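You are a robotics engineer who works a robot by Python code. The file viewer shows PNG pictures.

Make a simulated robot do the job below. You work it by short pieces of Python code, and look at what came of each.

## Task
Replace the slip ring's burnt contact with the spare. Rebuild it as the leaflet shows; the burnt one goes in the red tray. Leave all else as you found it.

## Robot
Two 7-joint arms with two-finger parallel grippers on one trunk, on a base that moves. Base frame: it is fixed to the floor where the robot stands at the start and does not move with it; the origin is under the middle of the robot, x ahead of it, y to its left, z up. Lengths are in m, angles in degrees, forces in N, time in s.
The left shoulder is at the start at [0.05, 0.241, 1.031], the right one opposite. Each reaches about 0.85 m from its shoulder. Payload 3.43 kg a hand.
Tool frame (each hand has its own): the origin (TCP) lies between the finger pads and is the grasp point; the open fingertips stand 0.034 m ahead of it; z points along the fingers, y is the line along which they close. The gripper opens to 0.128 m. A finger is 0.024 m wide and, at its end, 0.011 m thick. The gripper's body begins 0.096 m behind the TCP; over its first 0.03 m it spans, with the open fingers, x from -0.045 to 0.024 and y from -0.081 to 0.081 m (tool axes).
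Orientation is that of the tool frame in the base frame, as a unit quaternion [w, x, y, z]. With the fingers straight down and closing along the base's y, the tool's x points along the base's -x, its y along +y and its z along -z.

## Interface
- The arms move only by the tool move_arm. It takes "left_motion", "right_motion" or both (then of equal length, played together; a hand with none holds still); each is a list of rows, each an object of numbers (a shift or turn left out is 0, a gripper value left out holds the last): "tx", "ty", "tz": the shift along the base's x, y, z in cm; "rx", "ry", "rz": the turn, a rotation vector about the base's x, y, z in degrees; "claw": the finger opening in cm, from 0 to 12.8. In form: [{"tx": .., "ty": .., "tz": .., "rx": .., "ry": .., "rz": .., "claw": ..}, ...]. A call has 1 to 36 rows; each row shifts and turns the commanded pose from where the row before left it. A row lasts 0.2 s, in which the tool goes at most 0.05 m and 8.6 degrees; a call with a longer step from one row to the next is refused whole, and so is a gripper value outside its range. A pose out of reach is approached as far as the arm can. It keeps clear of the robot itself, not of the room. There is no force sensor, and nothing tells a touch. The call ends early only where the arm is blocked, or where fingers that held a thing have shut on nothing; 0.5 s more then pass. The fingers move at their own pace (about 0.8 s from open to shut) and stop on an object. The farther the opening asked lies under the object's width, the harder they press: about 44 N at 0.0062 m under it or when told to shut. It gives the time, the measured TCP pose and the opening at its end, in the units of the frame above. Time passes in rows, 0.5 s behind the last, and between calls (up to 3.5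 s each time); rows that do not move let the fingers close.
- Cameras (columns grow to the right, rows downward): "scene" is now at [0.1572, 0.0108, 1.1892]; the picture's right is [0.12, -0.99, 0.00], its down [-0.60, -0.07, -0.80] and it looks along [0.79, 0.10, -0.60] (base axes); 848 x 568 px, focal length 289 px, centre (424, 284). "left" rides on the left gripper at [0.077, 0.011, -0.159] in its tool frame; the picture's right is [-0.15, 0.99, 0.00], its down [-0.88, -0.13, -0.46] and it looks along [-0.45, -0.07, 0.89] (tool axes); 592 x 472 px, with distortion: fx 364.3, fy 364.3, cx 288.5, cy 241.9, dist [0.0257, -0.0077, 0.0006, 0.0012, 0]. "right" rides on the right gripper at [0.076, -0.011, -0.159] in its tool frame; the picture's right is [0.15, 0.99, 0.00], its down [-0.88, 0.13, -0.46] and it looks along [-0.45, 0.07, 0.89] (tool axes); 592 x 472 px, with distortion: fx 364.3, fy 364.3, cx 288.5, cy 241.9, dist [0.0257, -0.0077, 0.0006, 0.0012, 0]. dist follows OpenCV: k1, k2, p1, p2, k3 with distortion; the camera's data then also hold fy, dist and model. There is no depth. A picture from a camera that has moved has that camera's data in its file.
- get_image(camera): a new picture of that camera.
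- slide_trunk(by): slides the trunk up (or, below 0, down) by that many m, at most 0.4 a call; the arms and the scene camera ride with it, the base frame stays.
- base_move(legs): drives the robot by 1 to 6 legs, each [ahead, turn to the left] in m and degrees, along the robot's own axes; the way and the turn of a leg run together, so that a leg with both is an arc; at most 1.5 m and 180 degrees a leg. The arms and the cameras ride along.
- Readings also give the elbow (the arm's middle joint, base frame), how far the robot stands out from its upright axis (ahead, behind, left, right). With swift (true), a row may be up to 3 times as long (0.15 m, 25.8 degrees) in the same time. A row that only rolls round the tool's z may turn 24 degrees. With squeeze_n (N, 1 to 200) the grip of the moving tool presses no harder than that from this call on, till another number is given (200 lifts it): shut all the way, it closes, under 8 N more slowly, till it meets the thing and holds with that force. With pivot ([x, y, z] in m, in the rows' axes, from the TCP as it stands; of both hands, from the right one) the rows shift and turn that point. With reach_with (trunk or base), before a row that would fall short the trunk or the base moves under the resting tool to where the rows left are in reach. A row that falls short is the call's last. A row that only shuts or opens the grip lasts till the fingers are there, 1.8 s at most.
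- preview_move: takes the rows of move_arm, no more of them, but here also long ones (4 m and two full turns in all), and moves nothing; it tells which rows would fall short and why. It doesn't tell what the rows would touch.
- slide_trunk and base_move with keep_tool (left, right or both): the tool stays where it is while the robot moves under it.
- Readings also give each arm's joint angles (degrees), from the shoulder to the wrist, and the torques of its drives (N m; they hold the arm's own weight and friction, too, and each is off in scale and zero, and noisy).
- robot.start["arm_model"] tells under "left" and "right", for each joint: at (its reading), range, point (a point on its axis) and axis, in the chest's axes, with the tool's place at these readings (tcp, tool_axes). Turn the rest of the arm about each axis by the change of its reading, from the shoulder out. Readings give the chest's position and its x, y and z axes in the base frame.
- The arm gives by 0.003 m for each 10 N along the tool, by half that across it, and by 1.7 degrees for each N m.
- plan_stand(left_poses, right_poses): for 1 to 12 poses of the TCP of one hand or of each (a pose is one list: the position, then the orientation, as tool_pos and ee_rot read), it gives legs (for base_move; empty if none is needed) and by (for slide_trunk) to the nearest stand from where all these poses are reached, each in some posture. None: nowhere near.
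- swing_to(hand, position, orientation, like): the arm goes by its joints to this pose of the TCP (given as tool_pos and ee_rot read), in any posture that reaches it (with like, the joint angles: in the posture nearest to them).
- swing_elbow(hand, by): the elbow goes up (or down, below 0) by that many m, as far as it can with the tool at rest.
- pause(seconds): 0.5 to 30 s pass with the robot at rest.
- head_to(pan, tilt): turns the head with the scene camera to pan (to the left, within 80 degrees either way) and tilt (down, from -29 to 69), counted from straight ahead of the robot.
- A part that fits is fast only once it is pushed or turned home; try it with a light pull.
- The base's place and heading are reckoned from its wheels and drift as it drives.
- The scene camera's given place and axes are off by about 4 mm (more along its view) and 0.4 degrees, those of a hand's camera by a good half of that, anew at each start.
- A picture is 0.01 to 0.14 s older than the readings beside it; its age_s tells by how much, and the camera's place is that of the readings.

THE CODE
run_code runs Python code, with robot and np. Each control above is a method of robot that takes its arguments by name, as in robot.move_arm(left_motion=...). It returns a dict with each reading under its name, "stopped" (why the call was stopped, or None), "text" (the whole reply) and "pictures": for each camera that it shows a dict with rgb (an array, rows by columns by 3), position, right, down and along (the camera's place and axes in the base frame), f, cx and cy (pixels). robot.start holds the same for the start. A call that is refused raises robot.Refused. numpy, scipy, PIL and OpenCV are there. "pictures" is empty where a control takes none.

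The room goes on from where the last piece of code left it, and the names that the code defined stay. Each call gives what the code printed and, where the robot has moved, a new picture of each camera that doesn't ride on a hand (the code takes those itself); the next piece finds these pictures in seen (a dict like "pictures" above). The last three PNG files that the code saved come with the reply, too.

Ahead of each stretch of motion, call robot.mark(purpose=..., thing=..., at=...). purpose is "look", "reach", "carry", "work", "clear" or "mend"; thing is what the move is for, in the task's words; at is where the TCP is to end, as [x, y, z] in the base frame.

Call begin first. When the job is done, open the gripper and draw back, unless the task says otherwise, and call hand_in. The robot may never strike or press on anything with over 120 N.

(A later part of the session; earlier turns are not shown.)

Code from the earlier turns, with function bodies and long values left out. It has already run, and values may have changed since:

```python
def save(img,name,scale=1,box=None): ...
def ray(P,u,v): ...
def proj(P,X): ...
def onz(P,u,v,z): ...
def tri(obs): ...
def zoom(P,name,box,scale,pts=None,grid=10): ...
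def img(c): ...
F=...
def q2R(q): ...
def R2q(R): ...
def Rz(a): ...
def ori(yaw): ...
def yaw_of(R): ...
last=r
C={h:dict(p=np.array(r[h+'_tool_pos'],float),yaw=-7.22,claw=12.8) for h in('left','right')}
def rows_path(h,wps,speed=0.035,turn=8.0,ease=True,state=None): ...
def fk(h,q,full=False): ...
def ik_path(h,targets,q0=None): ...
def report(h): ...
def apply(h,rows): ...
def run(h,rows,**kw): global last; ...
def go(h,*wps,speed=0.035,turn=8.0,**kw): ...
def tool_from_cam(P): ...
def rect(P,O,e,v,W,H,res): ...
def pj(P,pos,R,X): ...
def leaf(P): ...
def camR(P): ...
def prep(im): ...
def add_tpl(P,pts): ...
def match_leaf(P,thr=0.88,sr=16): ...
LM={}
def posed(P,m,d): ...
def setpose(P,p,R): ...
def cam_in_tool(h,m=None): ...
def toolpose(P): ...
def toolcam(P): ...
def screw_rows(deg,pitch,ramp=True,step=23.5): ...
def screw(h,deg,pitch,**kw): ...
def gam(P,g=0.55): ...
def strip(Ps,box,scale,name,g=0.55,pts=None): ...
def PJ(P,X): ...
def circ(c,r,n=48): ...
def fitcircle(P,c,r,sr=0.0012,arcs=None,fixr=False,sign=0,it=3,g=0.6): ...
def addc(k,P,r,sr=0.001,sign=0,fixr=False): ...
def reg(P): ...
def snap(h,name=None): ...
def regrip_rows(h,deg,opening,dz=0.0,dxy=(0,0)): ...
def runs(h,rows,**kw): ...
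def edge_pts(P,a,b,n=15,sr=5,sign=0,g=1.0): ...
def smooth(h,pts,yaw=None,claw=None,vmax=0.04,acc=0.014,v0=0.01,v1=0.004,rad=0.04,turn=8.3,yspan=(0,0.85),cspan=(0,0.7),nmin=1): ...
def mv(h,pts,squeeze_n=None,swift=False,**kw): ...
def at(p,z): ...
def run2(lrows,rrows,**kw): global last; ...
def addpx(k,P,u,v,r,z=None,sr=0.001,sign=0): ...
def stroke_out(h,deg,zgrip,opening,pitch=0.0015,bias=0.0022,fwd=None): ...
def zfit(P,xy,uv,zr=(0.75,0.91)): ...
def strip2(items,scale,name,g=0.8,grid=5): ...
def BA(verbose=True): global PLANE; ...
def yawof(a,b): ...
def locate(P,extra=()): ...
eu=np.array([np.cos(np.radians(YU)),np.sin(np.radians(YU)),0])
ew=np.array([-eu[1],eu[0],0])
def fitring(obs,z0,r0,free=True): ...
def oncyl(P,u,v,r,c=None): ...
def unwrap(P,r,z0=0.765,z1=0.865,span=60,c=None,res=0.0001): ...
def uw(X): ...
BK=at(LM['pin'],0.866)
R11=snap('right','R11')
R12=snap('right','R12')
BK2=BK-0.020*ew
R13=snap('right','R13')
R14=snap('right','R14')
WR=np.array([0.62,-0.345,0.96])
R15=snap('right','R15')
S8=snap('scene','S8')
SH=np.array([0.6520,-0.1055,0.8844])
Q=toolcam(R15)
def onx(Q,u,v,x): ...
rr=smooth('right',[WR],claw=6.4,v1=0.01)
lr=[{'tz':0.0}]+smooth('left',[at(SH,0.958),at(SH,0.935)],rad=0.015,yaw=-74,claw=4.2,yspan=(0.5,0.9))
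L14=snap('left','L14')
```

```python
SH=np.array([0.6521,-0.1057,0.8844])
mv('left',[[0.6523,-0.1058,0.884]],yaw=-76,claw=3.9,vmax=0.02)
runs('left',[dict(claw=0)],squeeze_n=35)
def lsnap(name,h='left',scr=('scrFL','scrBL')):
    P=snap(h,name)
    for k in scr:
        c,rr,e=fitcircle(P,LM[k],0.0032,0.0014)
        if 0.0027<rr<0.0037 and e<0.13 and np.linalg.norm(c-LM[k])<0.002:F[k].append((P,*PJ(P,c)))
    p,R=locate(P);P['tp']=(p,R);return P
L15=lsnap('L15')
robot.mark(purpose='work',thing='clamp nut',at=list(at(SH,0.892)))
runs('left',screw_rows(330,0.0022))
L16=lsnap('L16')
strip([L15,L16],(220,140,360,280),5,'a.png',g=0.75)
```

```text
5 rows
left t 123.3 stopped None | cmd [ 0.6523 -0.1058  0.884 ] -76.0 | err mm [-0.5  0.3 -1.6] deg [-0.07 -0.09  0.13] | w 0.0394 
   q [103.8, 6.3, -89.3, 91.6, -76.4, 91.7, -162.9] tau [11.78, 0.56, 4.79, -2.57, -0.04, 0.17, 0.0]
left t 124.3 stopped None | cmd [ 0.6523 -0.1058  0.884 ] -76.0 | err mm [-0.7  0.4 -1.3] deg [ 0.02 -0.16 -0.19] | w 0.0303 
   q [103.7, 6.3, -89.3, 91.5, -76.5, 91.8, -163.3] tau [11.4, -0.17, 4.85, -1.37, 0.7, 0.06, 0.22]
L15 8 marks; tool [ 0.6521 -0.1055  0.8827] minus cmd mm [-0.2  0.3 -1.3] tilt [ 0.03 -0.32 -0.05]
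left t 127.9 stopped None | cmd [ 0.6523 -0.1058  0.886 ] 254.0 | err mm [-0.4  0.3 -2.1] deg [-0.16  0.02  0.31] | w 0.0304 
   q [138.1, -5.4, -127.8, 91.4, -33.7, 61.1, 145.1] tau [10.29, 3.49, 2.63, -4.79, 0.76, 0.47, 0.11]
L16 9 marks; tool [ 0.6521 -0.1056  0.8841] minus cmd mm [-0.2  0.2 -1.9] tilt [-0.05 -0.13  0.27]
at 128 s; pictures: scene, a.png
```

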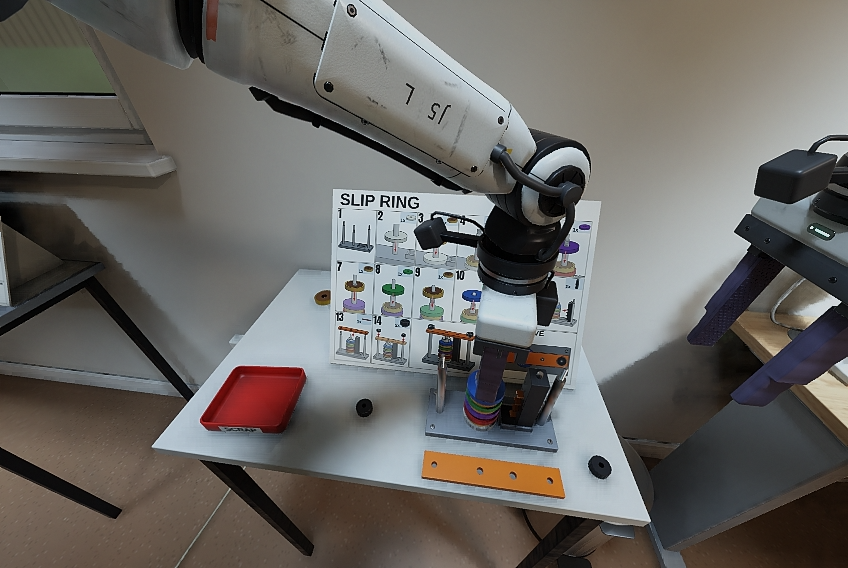

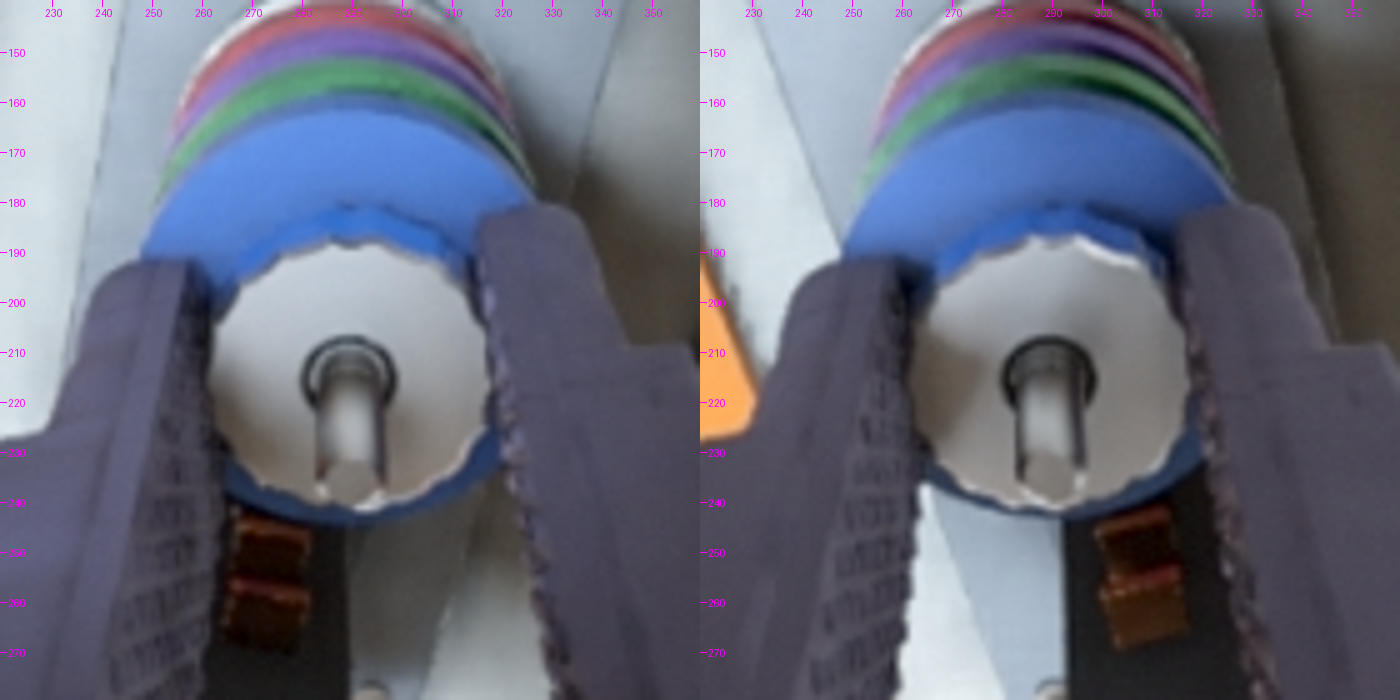

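```python
tot=330;Ls=[]
for i in range(4):
    stroke_out('left',330,0.8837+tot/360*0.0015,3.9,bias=0.003);tot+=330
    Lx=lsnap('Ln%d'%tot);Ls.append(Lx)
    lag=(C['left']['p'][2]-Lx['tp'][0][2])*1000;print(tot,'lag',lag)
    if lag<2.6 or last['stopped']:break
strip(Ls[-3:],(230,140,350,280),4.5,'a.png',g=0.75)
```

```text
left t 136.5 stopped None | cmd [ 0.6523 -0.1058  0.8895] 254.0 | err mm [-0.4 -0.4 -4.3] deg [0.09 0.07 0.31] | w 0.0304 
   q [137.4, -5.0, -127.0, 91.2, -34.7, 61.7, 145.9] tau [11.08, 3.94, 3.26, -5.49, 0.74, 0.18, 0.12]
Ln660 10 marks; tool [ 0.6521 -0.1056  0.885 ] minus cmd mm [-0.2  0.2 -4.4] tilt [ 0.03 -0.07  0.29]
660 lag 4.437542763754854
left t 145.1 stopped None | cmd [ 0.6523 -0.1058  0.8908] 254.0 | err mm [-0.4 -0.4 -5.1] deg [-0.12  0.34  0.31] | w 0.0303 
   q [136.5, -4.2, -126.0, 91.3, -36.2, 62.3, 146.7] tau [12.0, 4.18, 3.23, -4.93, 0.69, 0.56, 0.15]
Ln990 9 marks; tool [ 0.6522 -0.1057  0.8855] minus cmd mm [-0.1  0.1 -5.3] tilt [-0.04  0.1   0.23]
990 lag 5.3112537570970675
left t 153.7 stopped None | cmd [ 0.6523 -0.1058  0.8922] 254.0 | err mm [ 0.6  0.3 -5.4] deg [ 0.07 -0.09  0.15] | w 0.0301 
   q [136.6, -4.2, -125.8, 91.2, -36.4, 62.6, 146.9] tau [11.75, 5.19, 3.46, -5.17, 0.72, 0.47, 0.13]
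Ln1320 10 marks; tool [ 0.652  -0.1054  0.8869] minus cmd mm [-0.3  0.4 -5.3] tilt [ 0.14 -0.22  0.16]
1320 lag 5.321244703766714
left t 162.5 stopped None | cmd [ 0.6523 -0.1058  0.8936] 254.0 | err mm [-0.5  0.2 -1.4] deg [-0.02 -0.16  0.15] | w 0.03 
   q [136.2, -3.4, -124.4, 91.0, -37.6, 63.9, 147.7] tau [9.4, 3.72, 2.49, -4.99, 0.13, 0.22, 0.04]
Ln1650 11 marks; tool [ 0.6517 -0.1052  0.8917] minus cmd mm [-0.6  0.6 -1.9] tilt [-0.02 -0.16  0.2 ]
1650 lag 1.8814281478751749
at 162 s; pictures: scene, a.png
```

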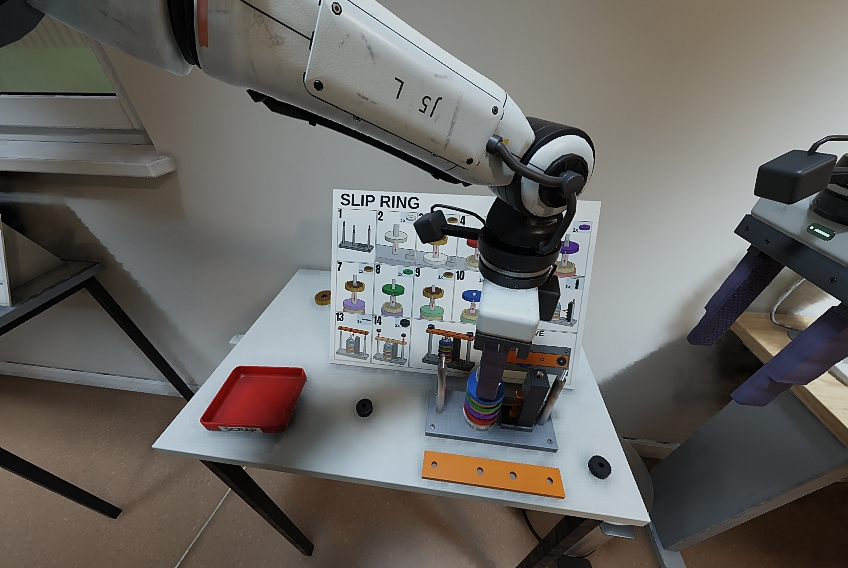

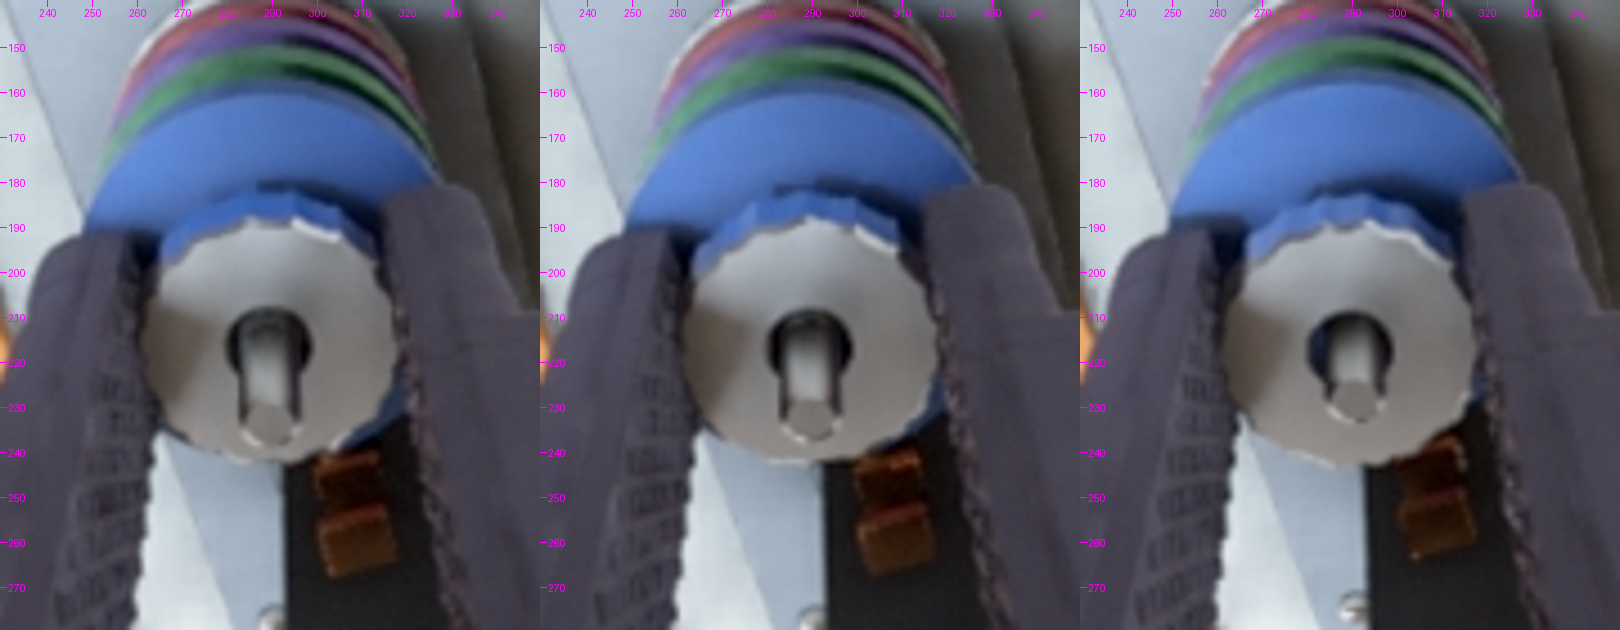

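```python
PN=LM['studL']+0.165*ew-0.015*eu
robot.mark(purpose='carry',thing='clamp nut',at=list(at(PN,0.7955)))
runs('left',[dict(tz=0.3),dict(tz=0.6),dict(tz=1.0),dict(tz=1.2),dict(tz=1.0)])
L17=lsnap('L17')
mv('left',[at(SH,0.962),at(PN,0.962),at(PN,0.7945)],rad=[0.015,0.06],v1=0.003)
L18=snap('left','L18');locate(L18)
save(np.hstack([L17['rgb'],L18['rgb']]),'a.png',1.5)
S9=snap('scene','S9');locate(S9);zoom(gam(S9,0.7),'b.png',(420,330,590,460),7)
```

```text
left t 163.9 stopped None | cmd [ 0.6523 -0.1058  0.9346] 254.0 | err mm [-0.5  0.4 -4.1] deg [ 0.07 -0.09 -0.01] | w 0.03 
   q [139.5, -2.5, -122.7, 88.1, -34.5, 69.2, 145.3] tau [10.26, 3.7, 2.2, -5.01, 0.05, 0.2, 0.09]
L17 14 marks; tool [ 0.6515 -0.1057  0.9318] minus cmd mm [-0.8  0.1 -2.7] tilt [ 0.01 -0.18 -0.02]
15 rows
left t 167.2 stopped None | cmd [0.6668 0.1197 0.7945] 254.0 | err mm [-0.9 -0.6  0.3] deg [-0.02 -0.16 -0.01] | w 0.03 
   q [123.2, 40.4, -129.3, 120.9, -75.6, 64.3, 149.8] tau [6.85, -1.77, 2.17, -1.02, 0.3, 0.01, 0.09]
L18 1 marks; tool [0.6668 0.1205 0.7942] minus cmd mm [-0.   0.8 -0.3] tilt [ 0.07 -0.34  0.  ]
at 167 s; pictures: scene, a.png, b.png
```

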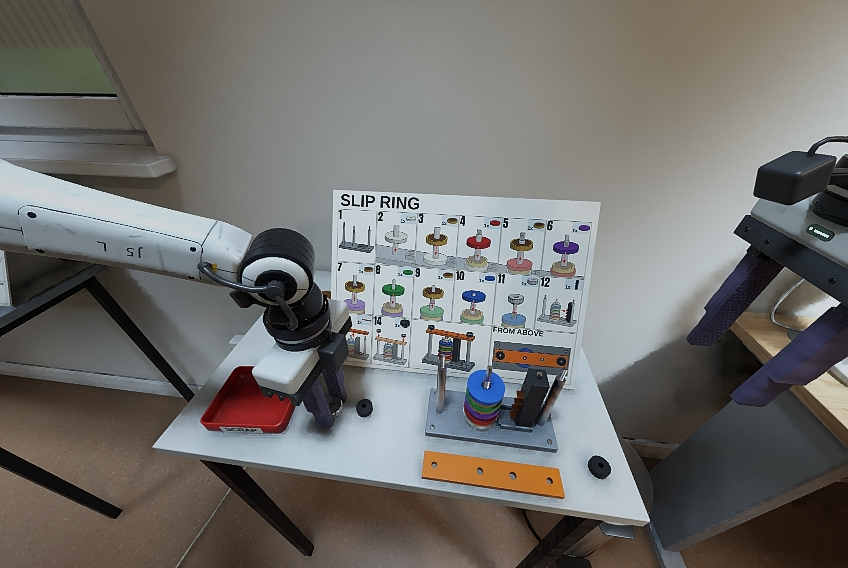

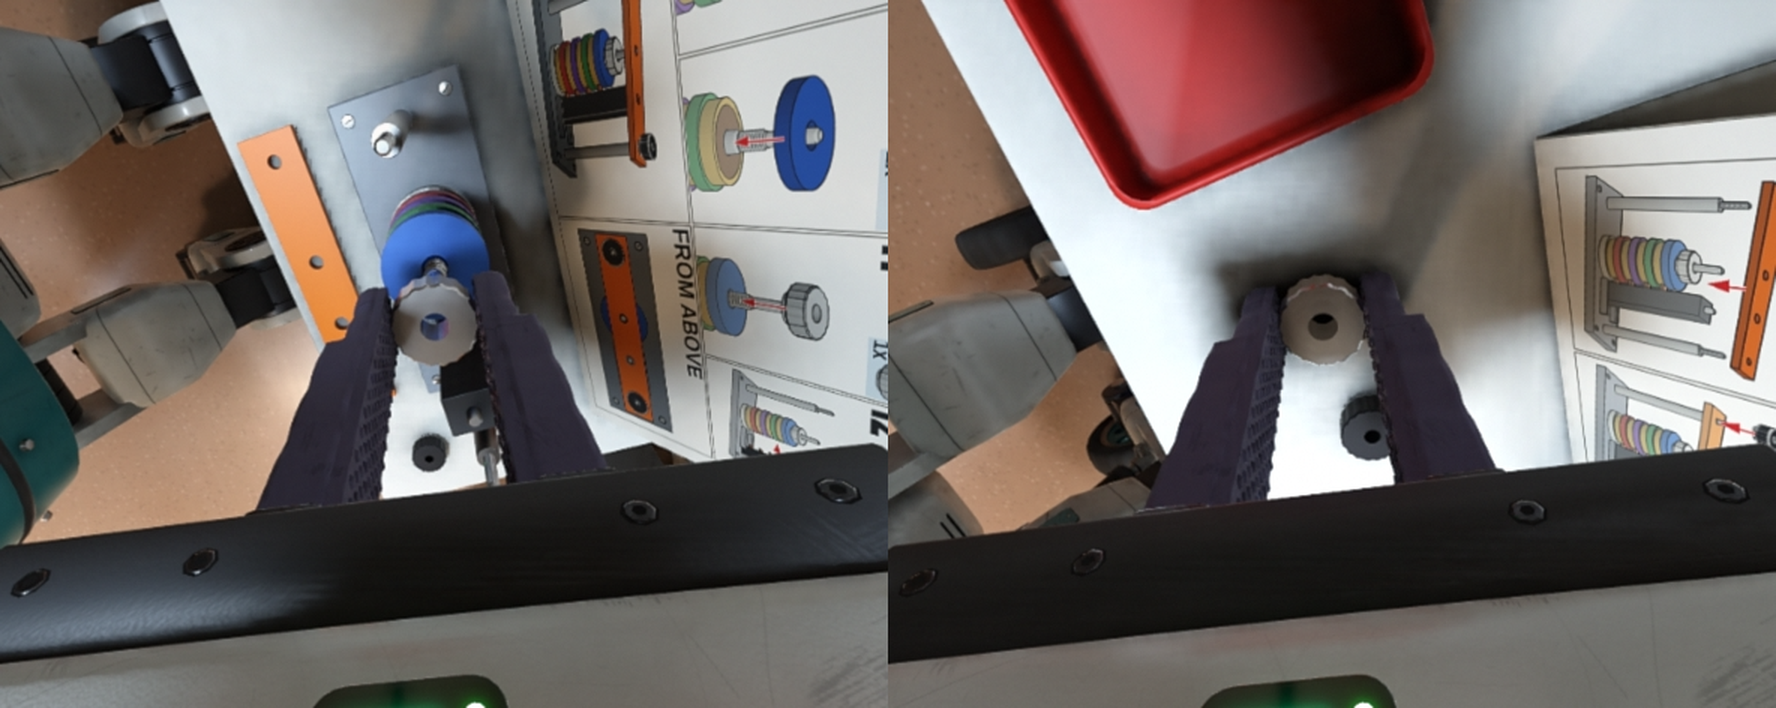

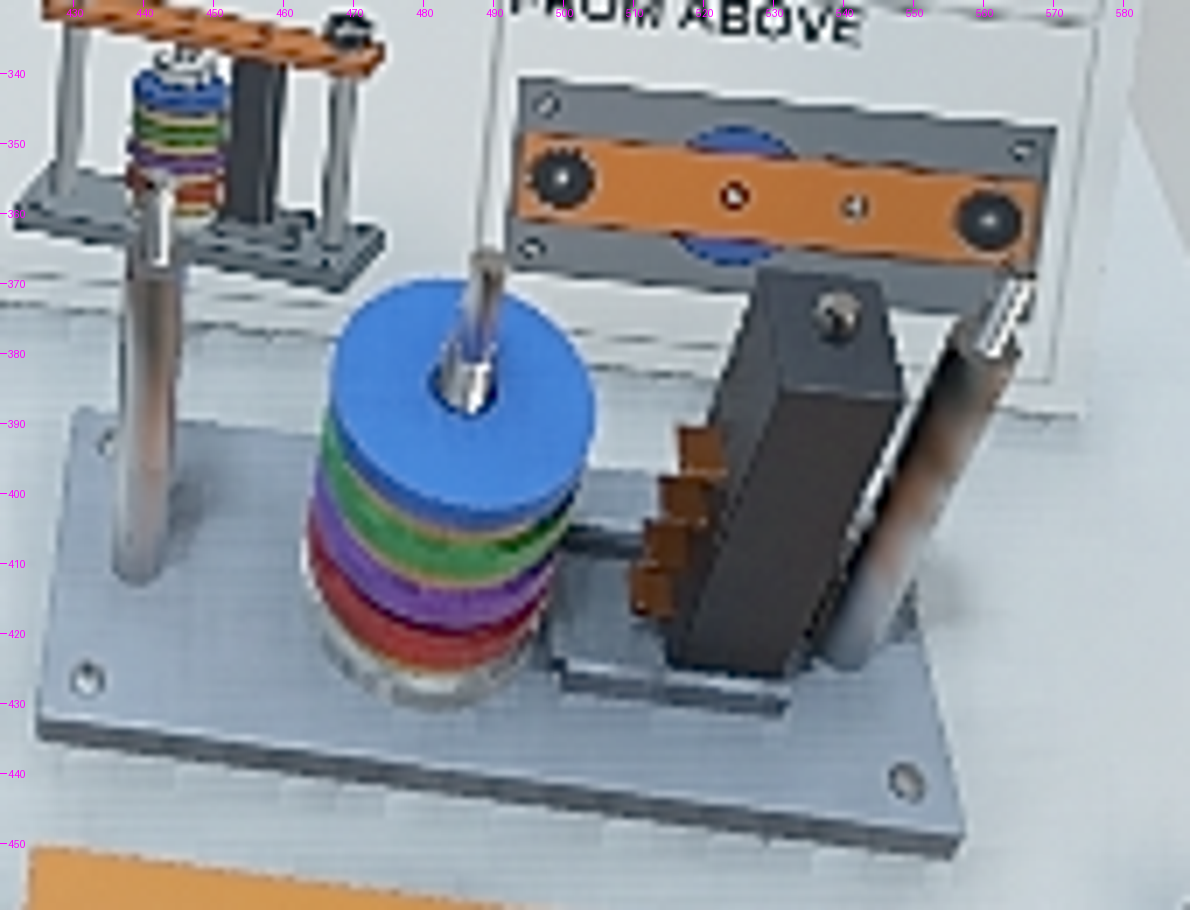

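```python
robot.mark(purpose='clear',thing='clamp nut',at=list(at(PN,0.95)))
runs('left',[dict(claw=4.4)])
robot.mark(purpose='reach',thing='discs above the burnt contact',at=list(at(SH,0.834)))
lr=smooth('left',[at(PN,0.95)],claw=5.6,cspan=(0.4,1),v0=0.006,acc=0.01,v1=0.01)
rr=smooth('right',[at(SH,0.958),at(SH,0.925)],rad=0.02)
run2(lr,rr)
R16=lsnap('R16','right');save(R16['rgb'],'r.png',2)
print(fitcircle(R16,at(SH,0.8435),0.025),fitcircle(R16,at(SH,0.8435),0.0065))
zoom(gam(R16,0.9),'a.png',(245,135,335,225),9)
```

```text
left t 168.0 stopped None | cmd [0.6668 0.1197 0.7945] 254.0 | err mm [ 1.8 -1.   0.4] deg [-0.14 -0.39 -0.01] | w 0.0435 
   q [123.2, 40.3, -129.2, 120.6, -75.6, 64.2, 149.6] tau [6.15, -1.79, 1.54, 0.0, 1.0, 0.77, 0.11]
left t 170.7 stopped None | cmd [0.6668 0.1197 0.95  ] 254.0 | err mm [-1.4  1.2 -3.1] deg [-0.16  0.02  0.06] | w 0.056 
   q [138.3, 42.3, -118.7, 113.7, -56.0, 83.5, 141.6] tau [8.71, -2.05, 3.42, -3.83, -0.04, 0.14, 0.09]
right t 170.7 stopped None | cmd [ 0.6521 -0.1057  0.925 ] -97.6 | err mm [-0.8  1.1  0.6] deg [-0.16  0.01 -0.15] | w 0.0641 
   q [121.1, 19.8, -102.0, 100.8, -61.4, 84.5, -13.2] tau [11.25, 1.69, 5.17, -1.42, 0.08, 0.1, -0.15]
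R16 11 marks; tool [ 0.6516 -0.1042  0.9256] minus cmd mm [-0.5  1.5  0.6] tilt [ 0.01  0.09 -0.02]
(array([ 0.6526, -0.1057,  0.8435]), np.float64(0.025293790035835522), 0.06880517712051337) (array([ 0.6523, -0.1062,  0.8435]), np.float64(0.006408302296385322), 0.044786551097374436)
at 171 s; pictures: scene, r.png, a.png
```

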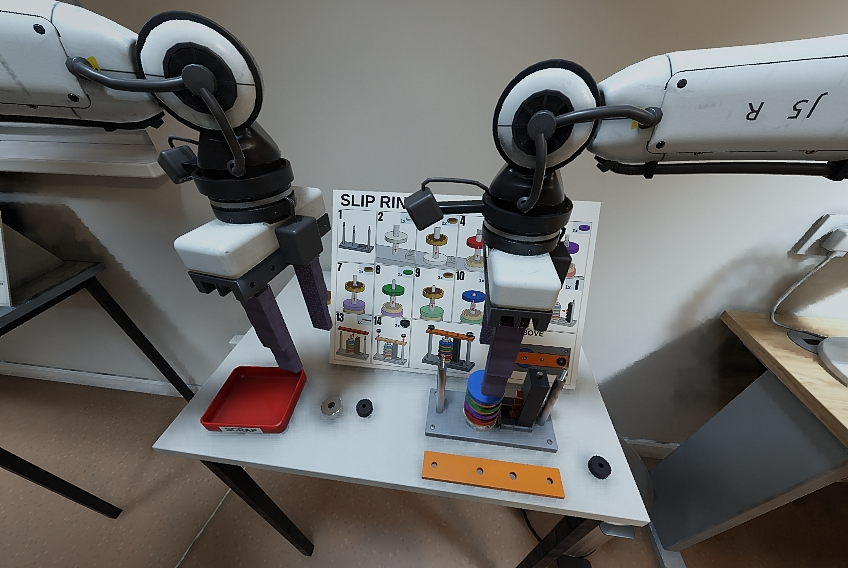

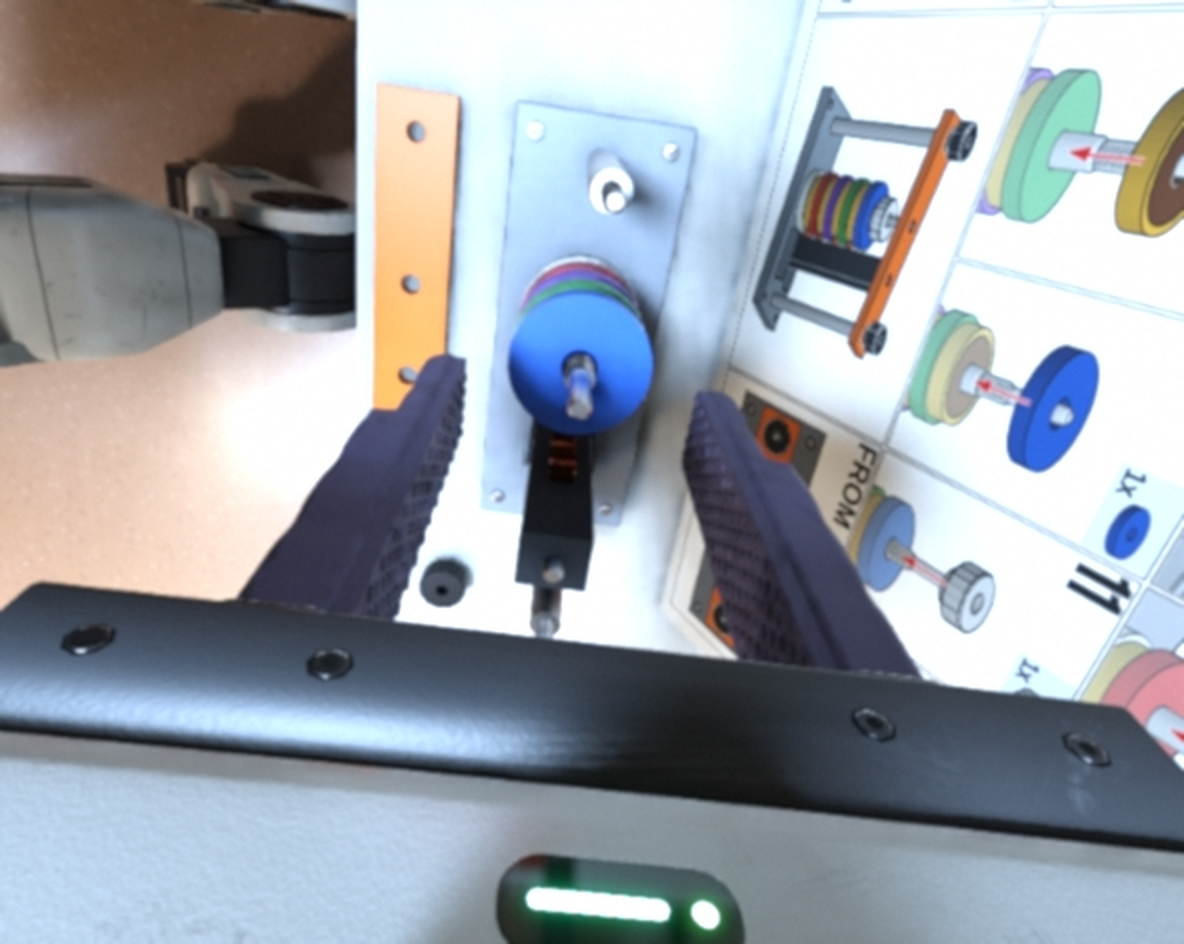

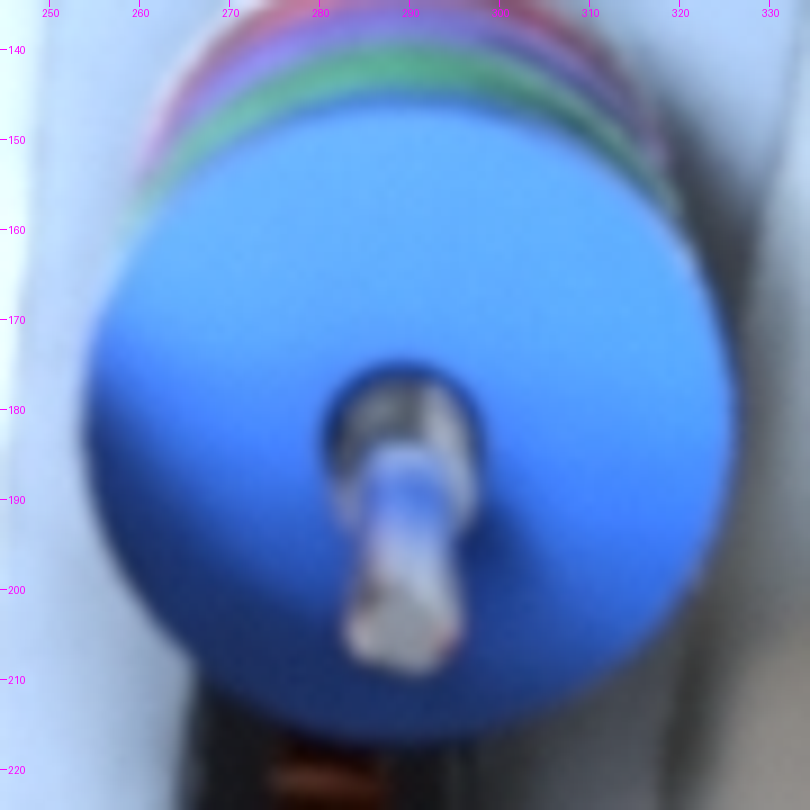

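```python
mv('right',[[0.6522,-0.1063,0.833]],claw=6.0,vmax=0.025)
R17=lsnap('R17','right');p,R=R17['tp'];print('shaft in tool',R.T@(at(SH,0.82)-p))
S10=snap('scene','S10');locate(S10);zoom(gam(S10,0.7),'b.png',(420,330,590,460),7);save(R17['rgb'],'r.png',2)
```

```text
6 rows
right t 172.1 stopped None | cmd [ 0.6522 -0.1063  0.833 ] -97.6 | err mm [-1.4  0.3 -0.8] deg [-0.16  0.01  0.02] | w 0.0606 
   q [113.7, 19.0, -109.1, 105.6, -70.6, 74.4, -9.7] tau [11.68, 1.4, 5.16, -0.64, 0.0, -0.05, -0.09]
R17 7 marks; tool [ 0.6518 -0.1056  0.8331] minus cmd mm [-0.4  0.7  0.1] tilt [0.01 0.04 0.07]
shaft in tool [-0.0001  0.0003  0.0131]
at 172 s; pictures: scene, b.png, r.png
```

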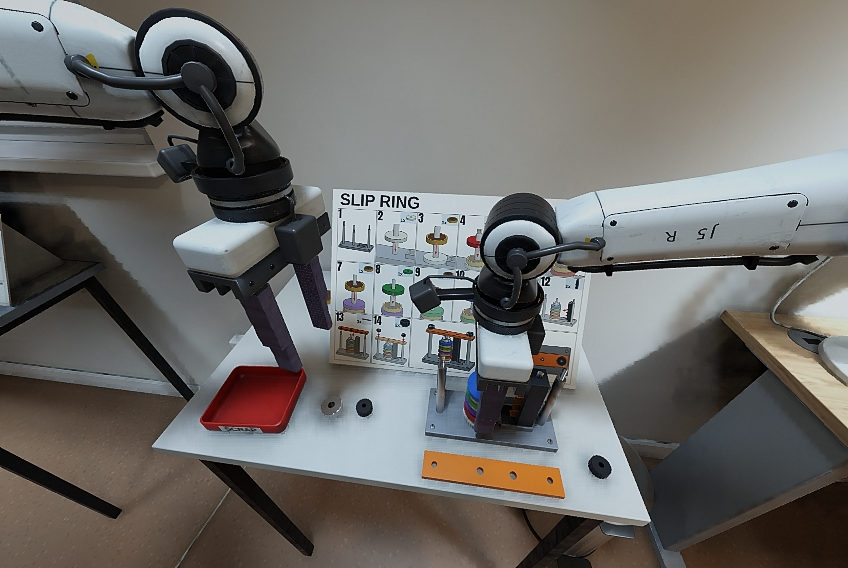

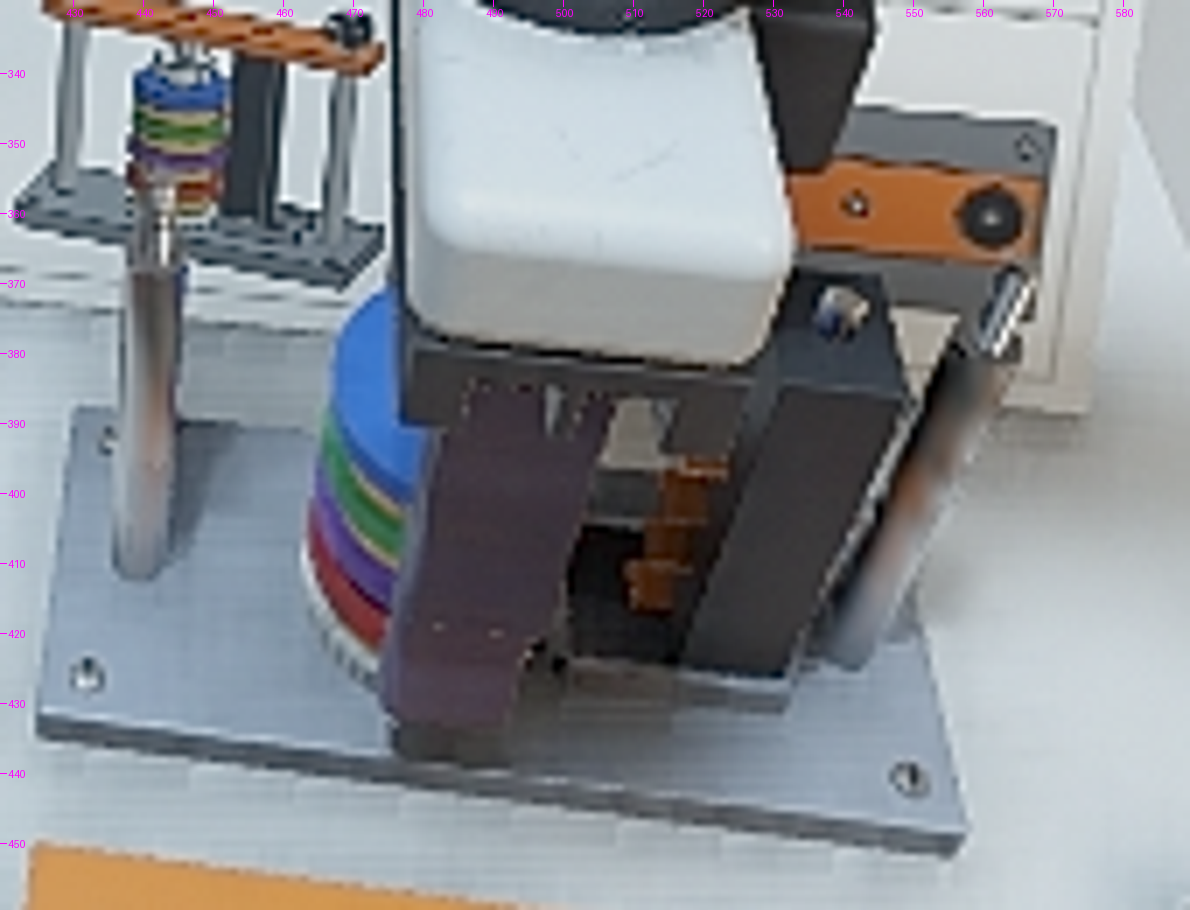

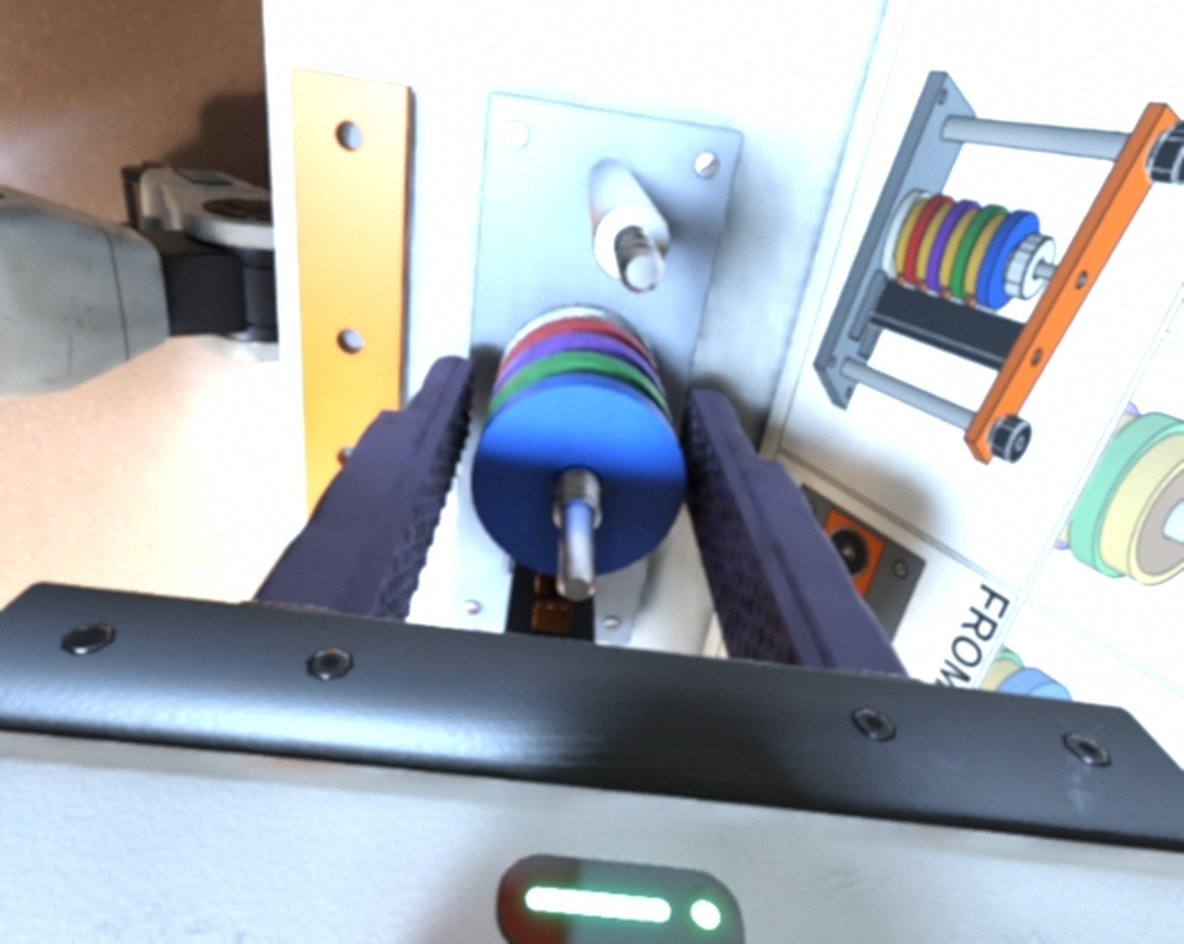

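```python
runs('right',[dict(claw=0)],squeeze_n=35)
R18=lsnap('R18','right');p,R=R18['tp'];print('shaft in tool',R.T@(at(SH,0.82)-p))
robot.mark(purpose='carry',thing='discs above the burnt contact',at=[0.625,-0.31,0.96])
runs('right',[dict(tz=0.2),dict(tz=0.4),dict(tz=0.5),dict(tz=0.5),dict(tz=0.4)])
R19=lsnap('R19','right')
S11=snap('scene','S11');locate(S11);strip([S10,S11],(450,340,550,450),7,'b.png',g=0.7);strip([R18,R19],(210,130,370,310),5,'a.png',g=0.8)
```

```text
right t 173.2 stopped None | cmd [ 0.6522 -0.1063  0.833 ] -97.6 | err mm [-1.4  0.3 -0.8] deg [-0.16  0.01  0.02] | w 0.0494 
   q [113.7, 19.1, -109.1, 105.6, -70.6, 74.4, -9.7] tau [11.52, 1.04, 5.44, -0.77, 0.03, 0.02, -0.09]
R18 8 marks; tool [ 0.6518 -0.1057  0.833 ] minus cmd mm [-0.4  0.6  0. ] tilt [0.02 0.04 0.07]
shaft in tool [-0.      0.0003  0.013 ]
right t 175.1 stopped None | cmd [ 0.6522 -0.1063  0.853 ] -97.6 | err mm [ 0.2  0.6 -1.2] deg [-0.24  0.1  -0.15] | w 0.0493 
   q [115.3, 19.3, -107.4, 104.9, -68.6, 76.6, -10.2] tau [11.99, -0.29, 6.16, -0.64, 0.16, -0.47, -0.07]
R19 8 marks; tool [ 0.6519 -0.1051  0.8526] minus cmd mm [-0.3  1.2 -0.4] tilt [0.02 0.05 0.04]
at 175 s; pictures: scene, b.png, a.png
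```

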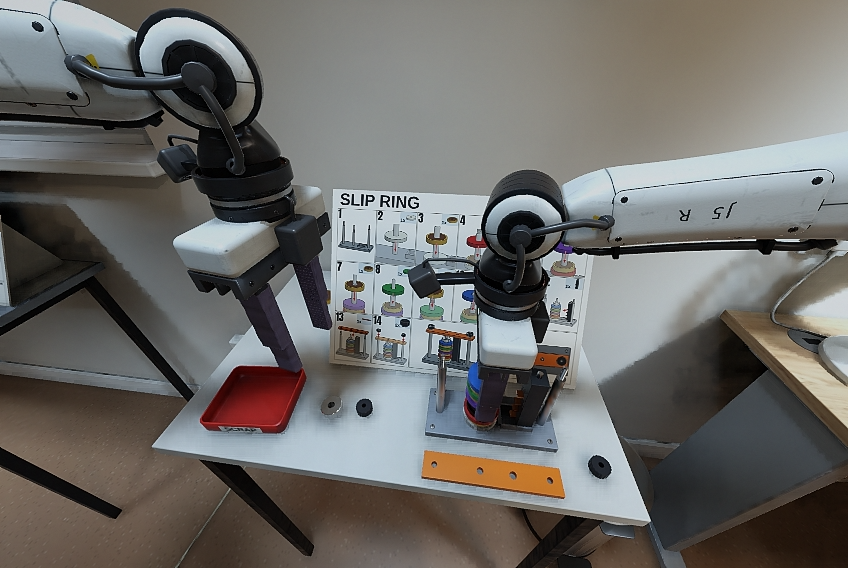

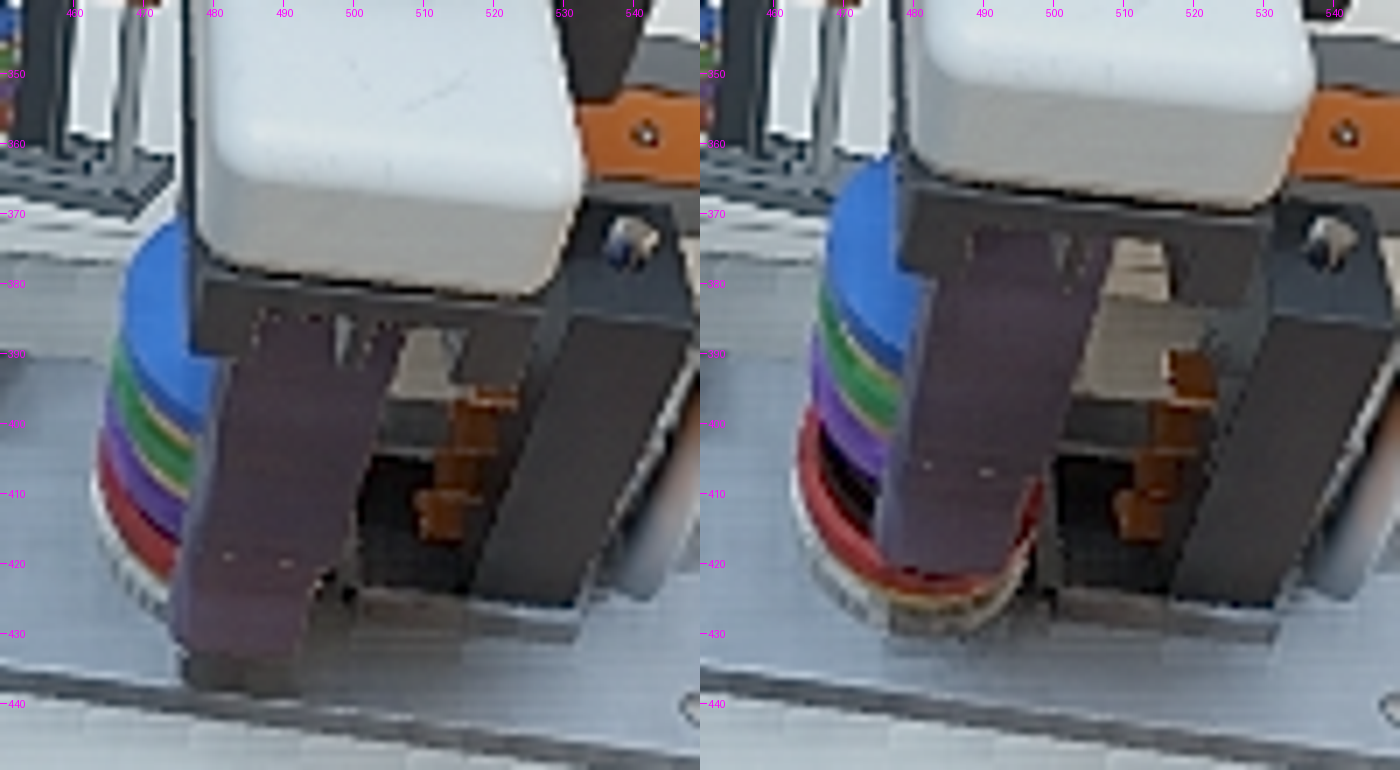

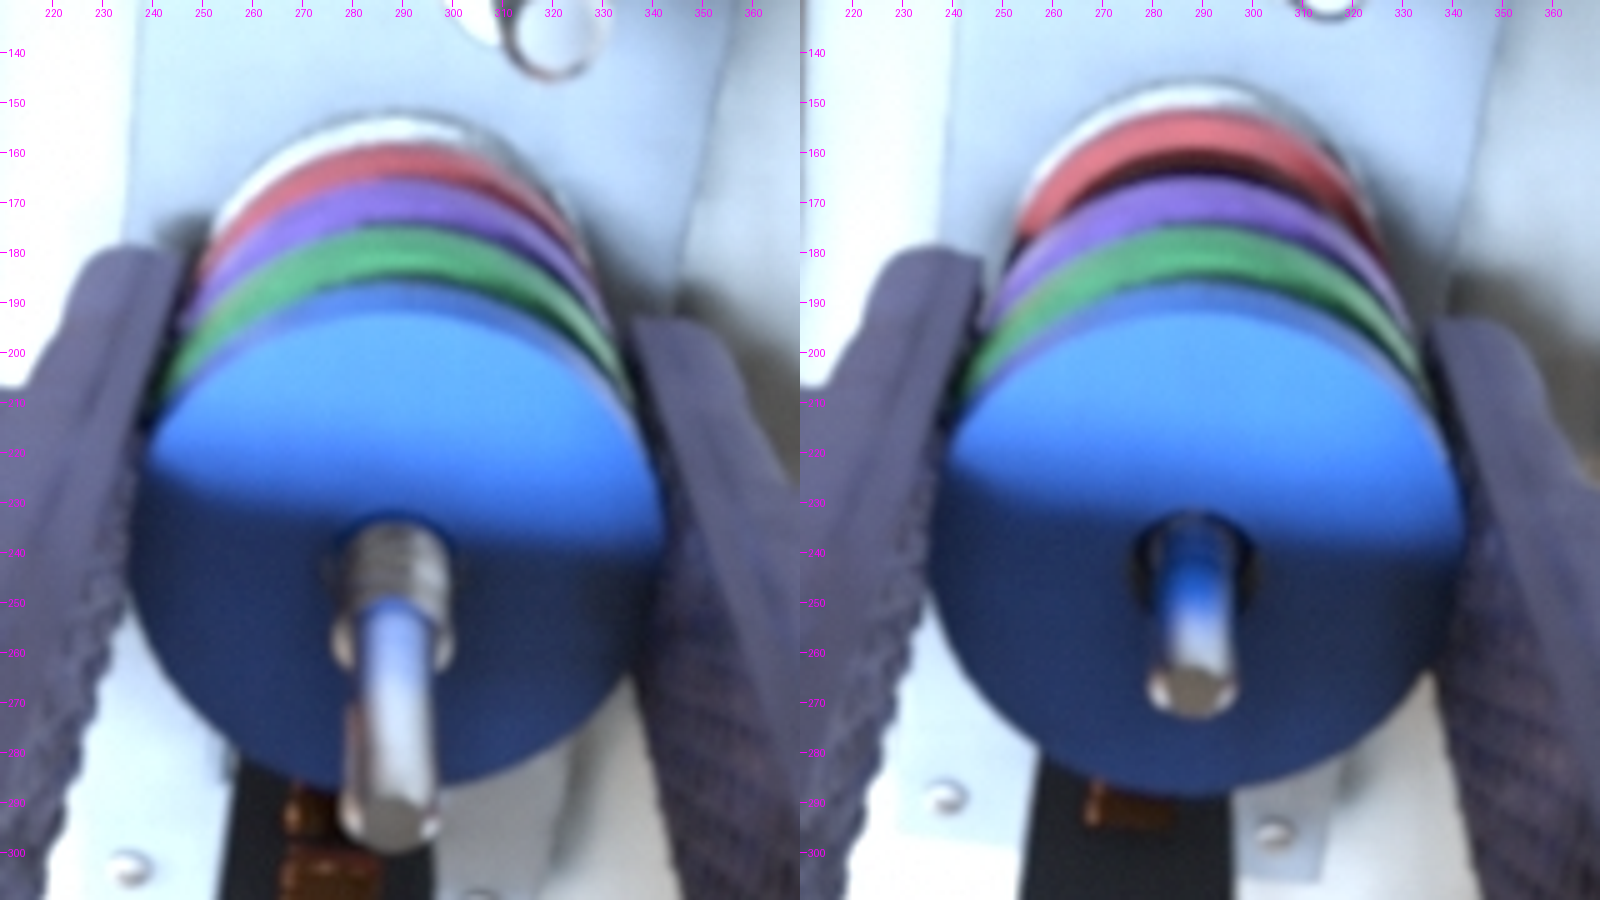

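```python
runs('right',[dict(tz=0.3),dict(tz=0.5)]+[dict(tz=0.7)]*8+[dict(tz=0.5),dict(tz=0.3)])
R20=lsnap('R20','right')
WR=at(SH-0.205*ew,0.953)
mv('right',[at(C['right']['p'],0.953),WR],rad=0.014,v0=0.006,acc=0.006,vmax=0.028,v1=0.005)
R21=snap('right','R21')
S12=snap('scene','S12');locate(S12);zoom(gam(S12,0.7),'b.png',(420,330,590,460),7);strip([R20,R21],(210,130,370,310),5,'a.png',g=0.8)
zoom(gam(S12,0.7),'c.png',(610,280,760,410),7)
```

```text
right t 177.9 stopped None | cmd [ 0.6522 -0.1063  0.925 ] -97.6 | err mm [-1.9 -0.3 -0.1] deg [-0.16  0.01 -0.15] | w 0.0493 
   q [121.6, 19.9, -102.4, 101.0, -61.0, 84.2, -13.4] tau [11.5, 0.65, 5.67, -2.09, 0.13, 0.19, -0.17]
R20 13 marks; tool [ 0.6507 -0.1053  0.9254] minus cmd mm [-1.5  1.   0.4] tilt [0.04 0.06 0.01]
15 rows
right t 181.2 stopped None | cmd [ 0.625  -0.3089  0.953 ] -97.6 | err mm [-1.6  0.8  0.1] deg [-0.16  0.01 -0.15] | w 0.0493 
   q [125.9, 54.3, -103.7, 111.2, -65.2, 97.5, -33.6] tau [9.74, -4.82, 5.41, -1.47, 0.0, 0.14, -0.11]
at 181 s; pictures: scene, b.png, a.png, c.png
```

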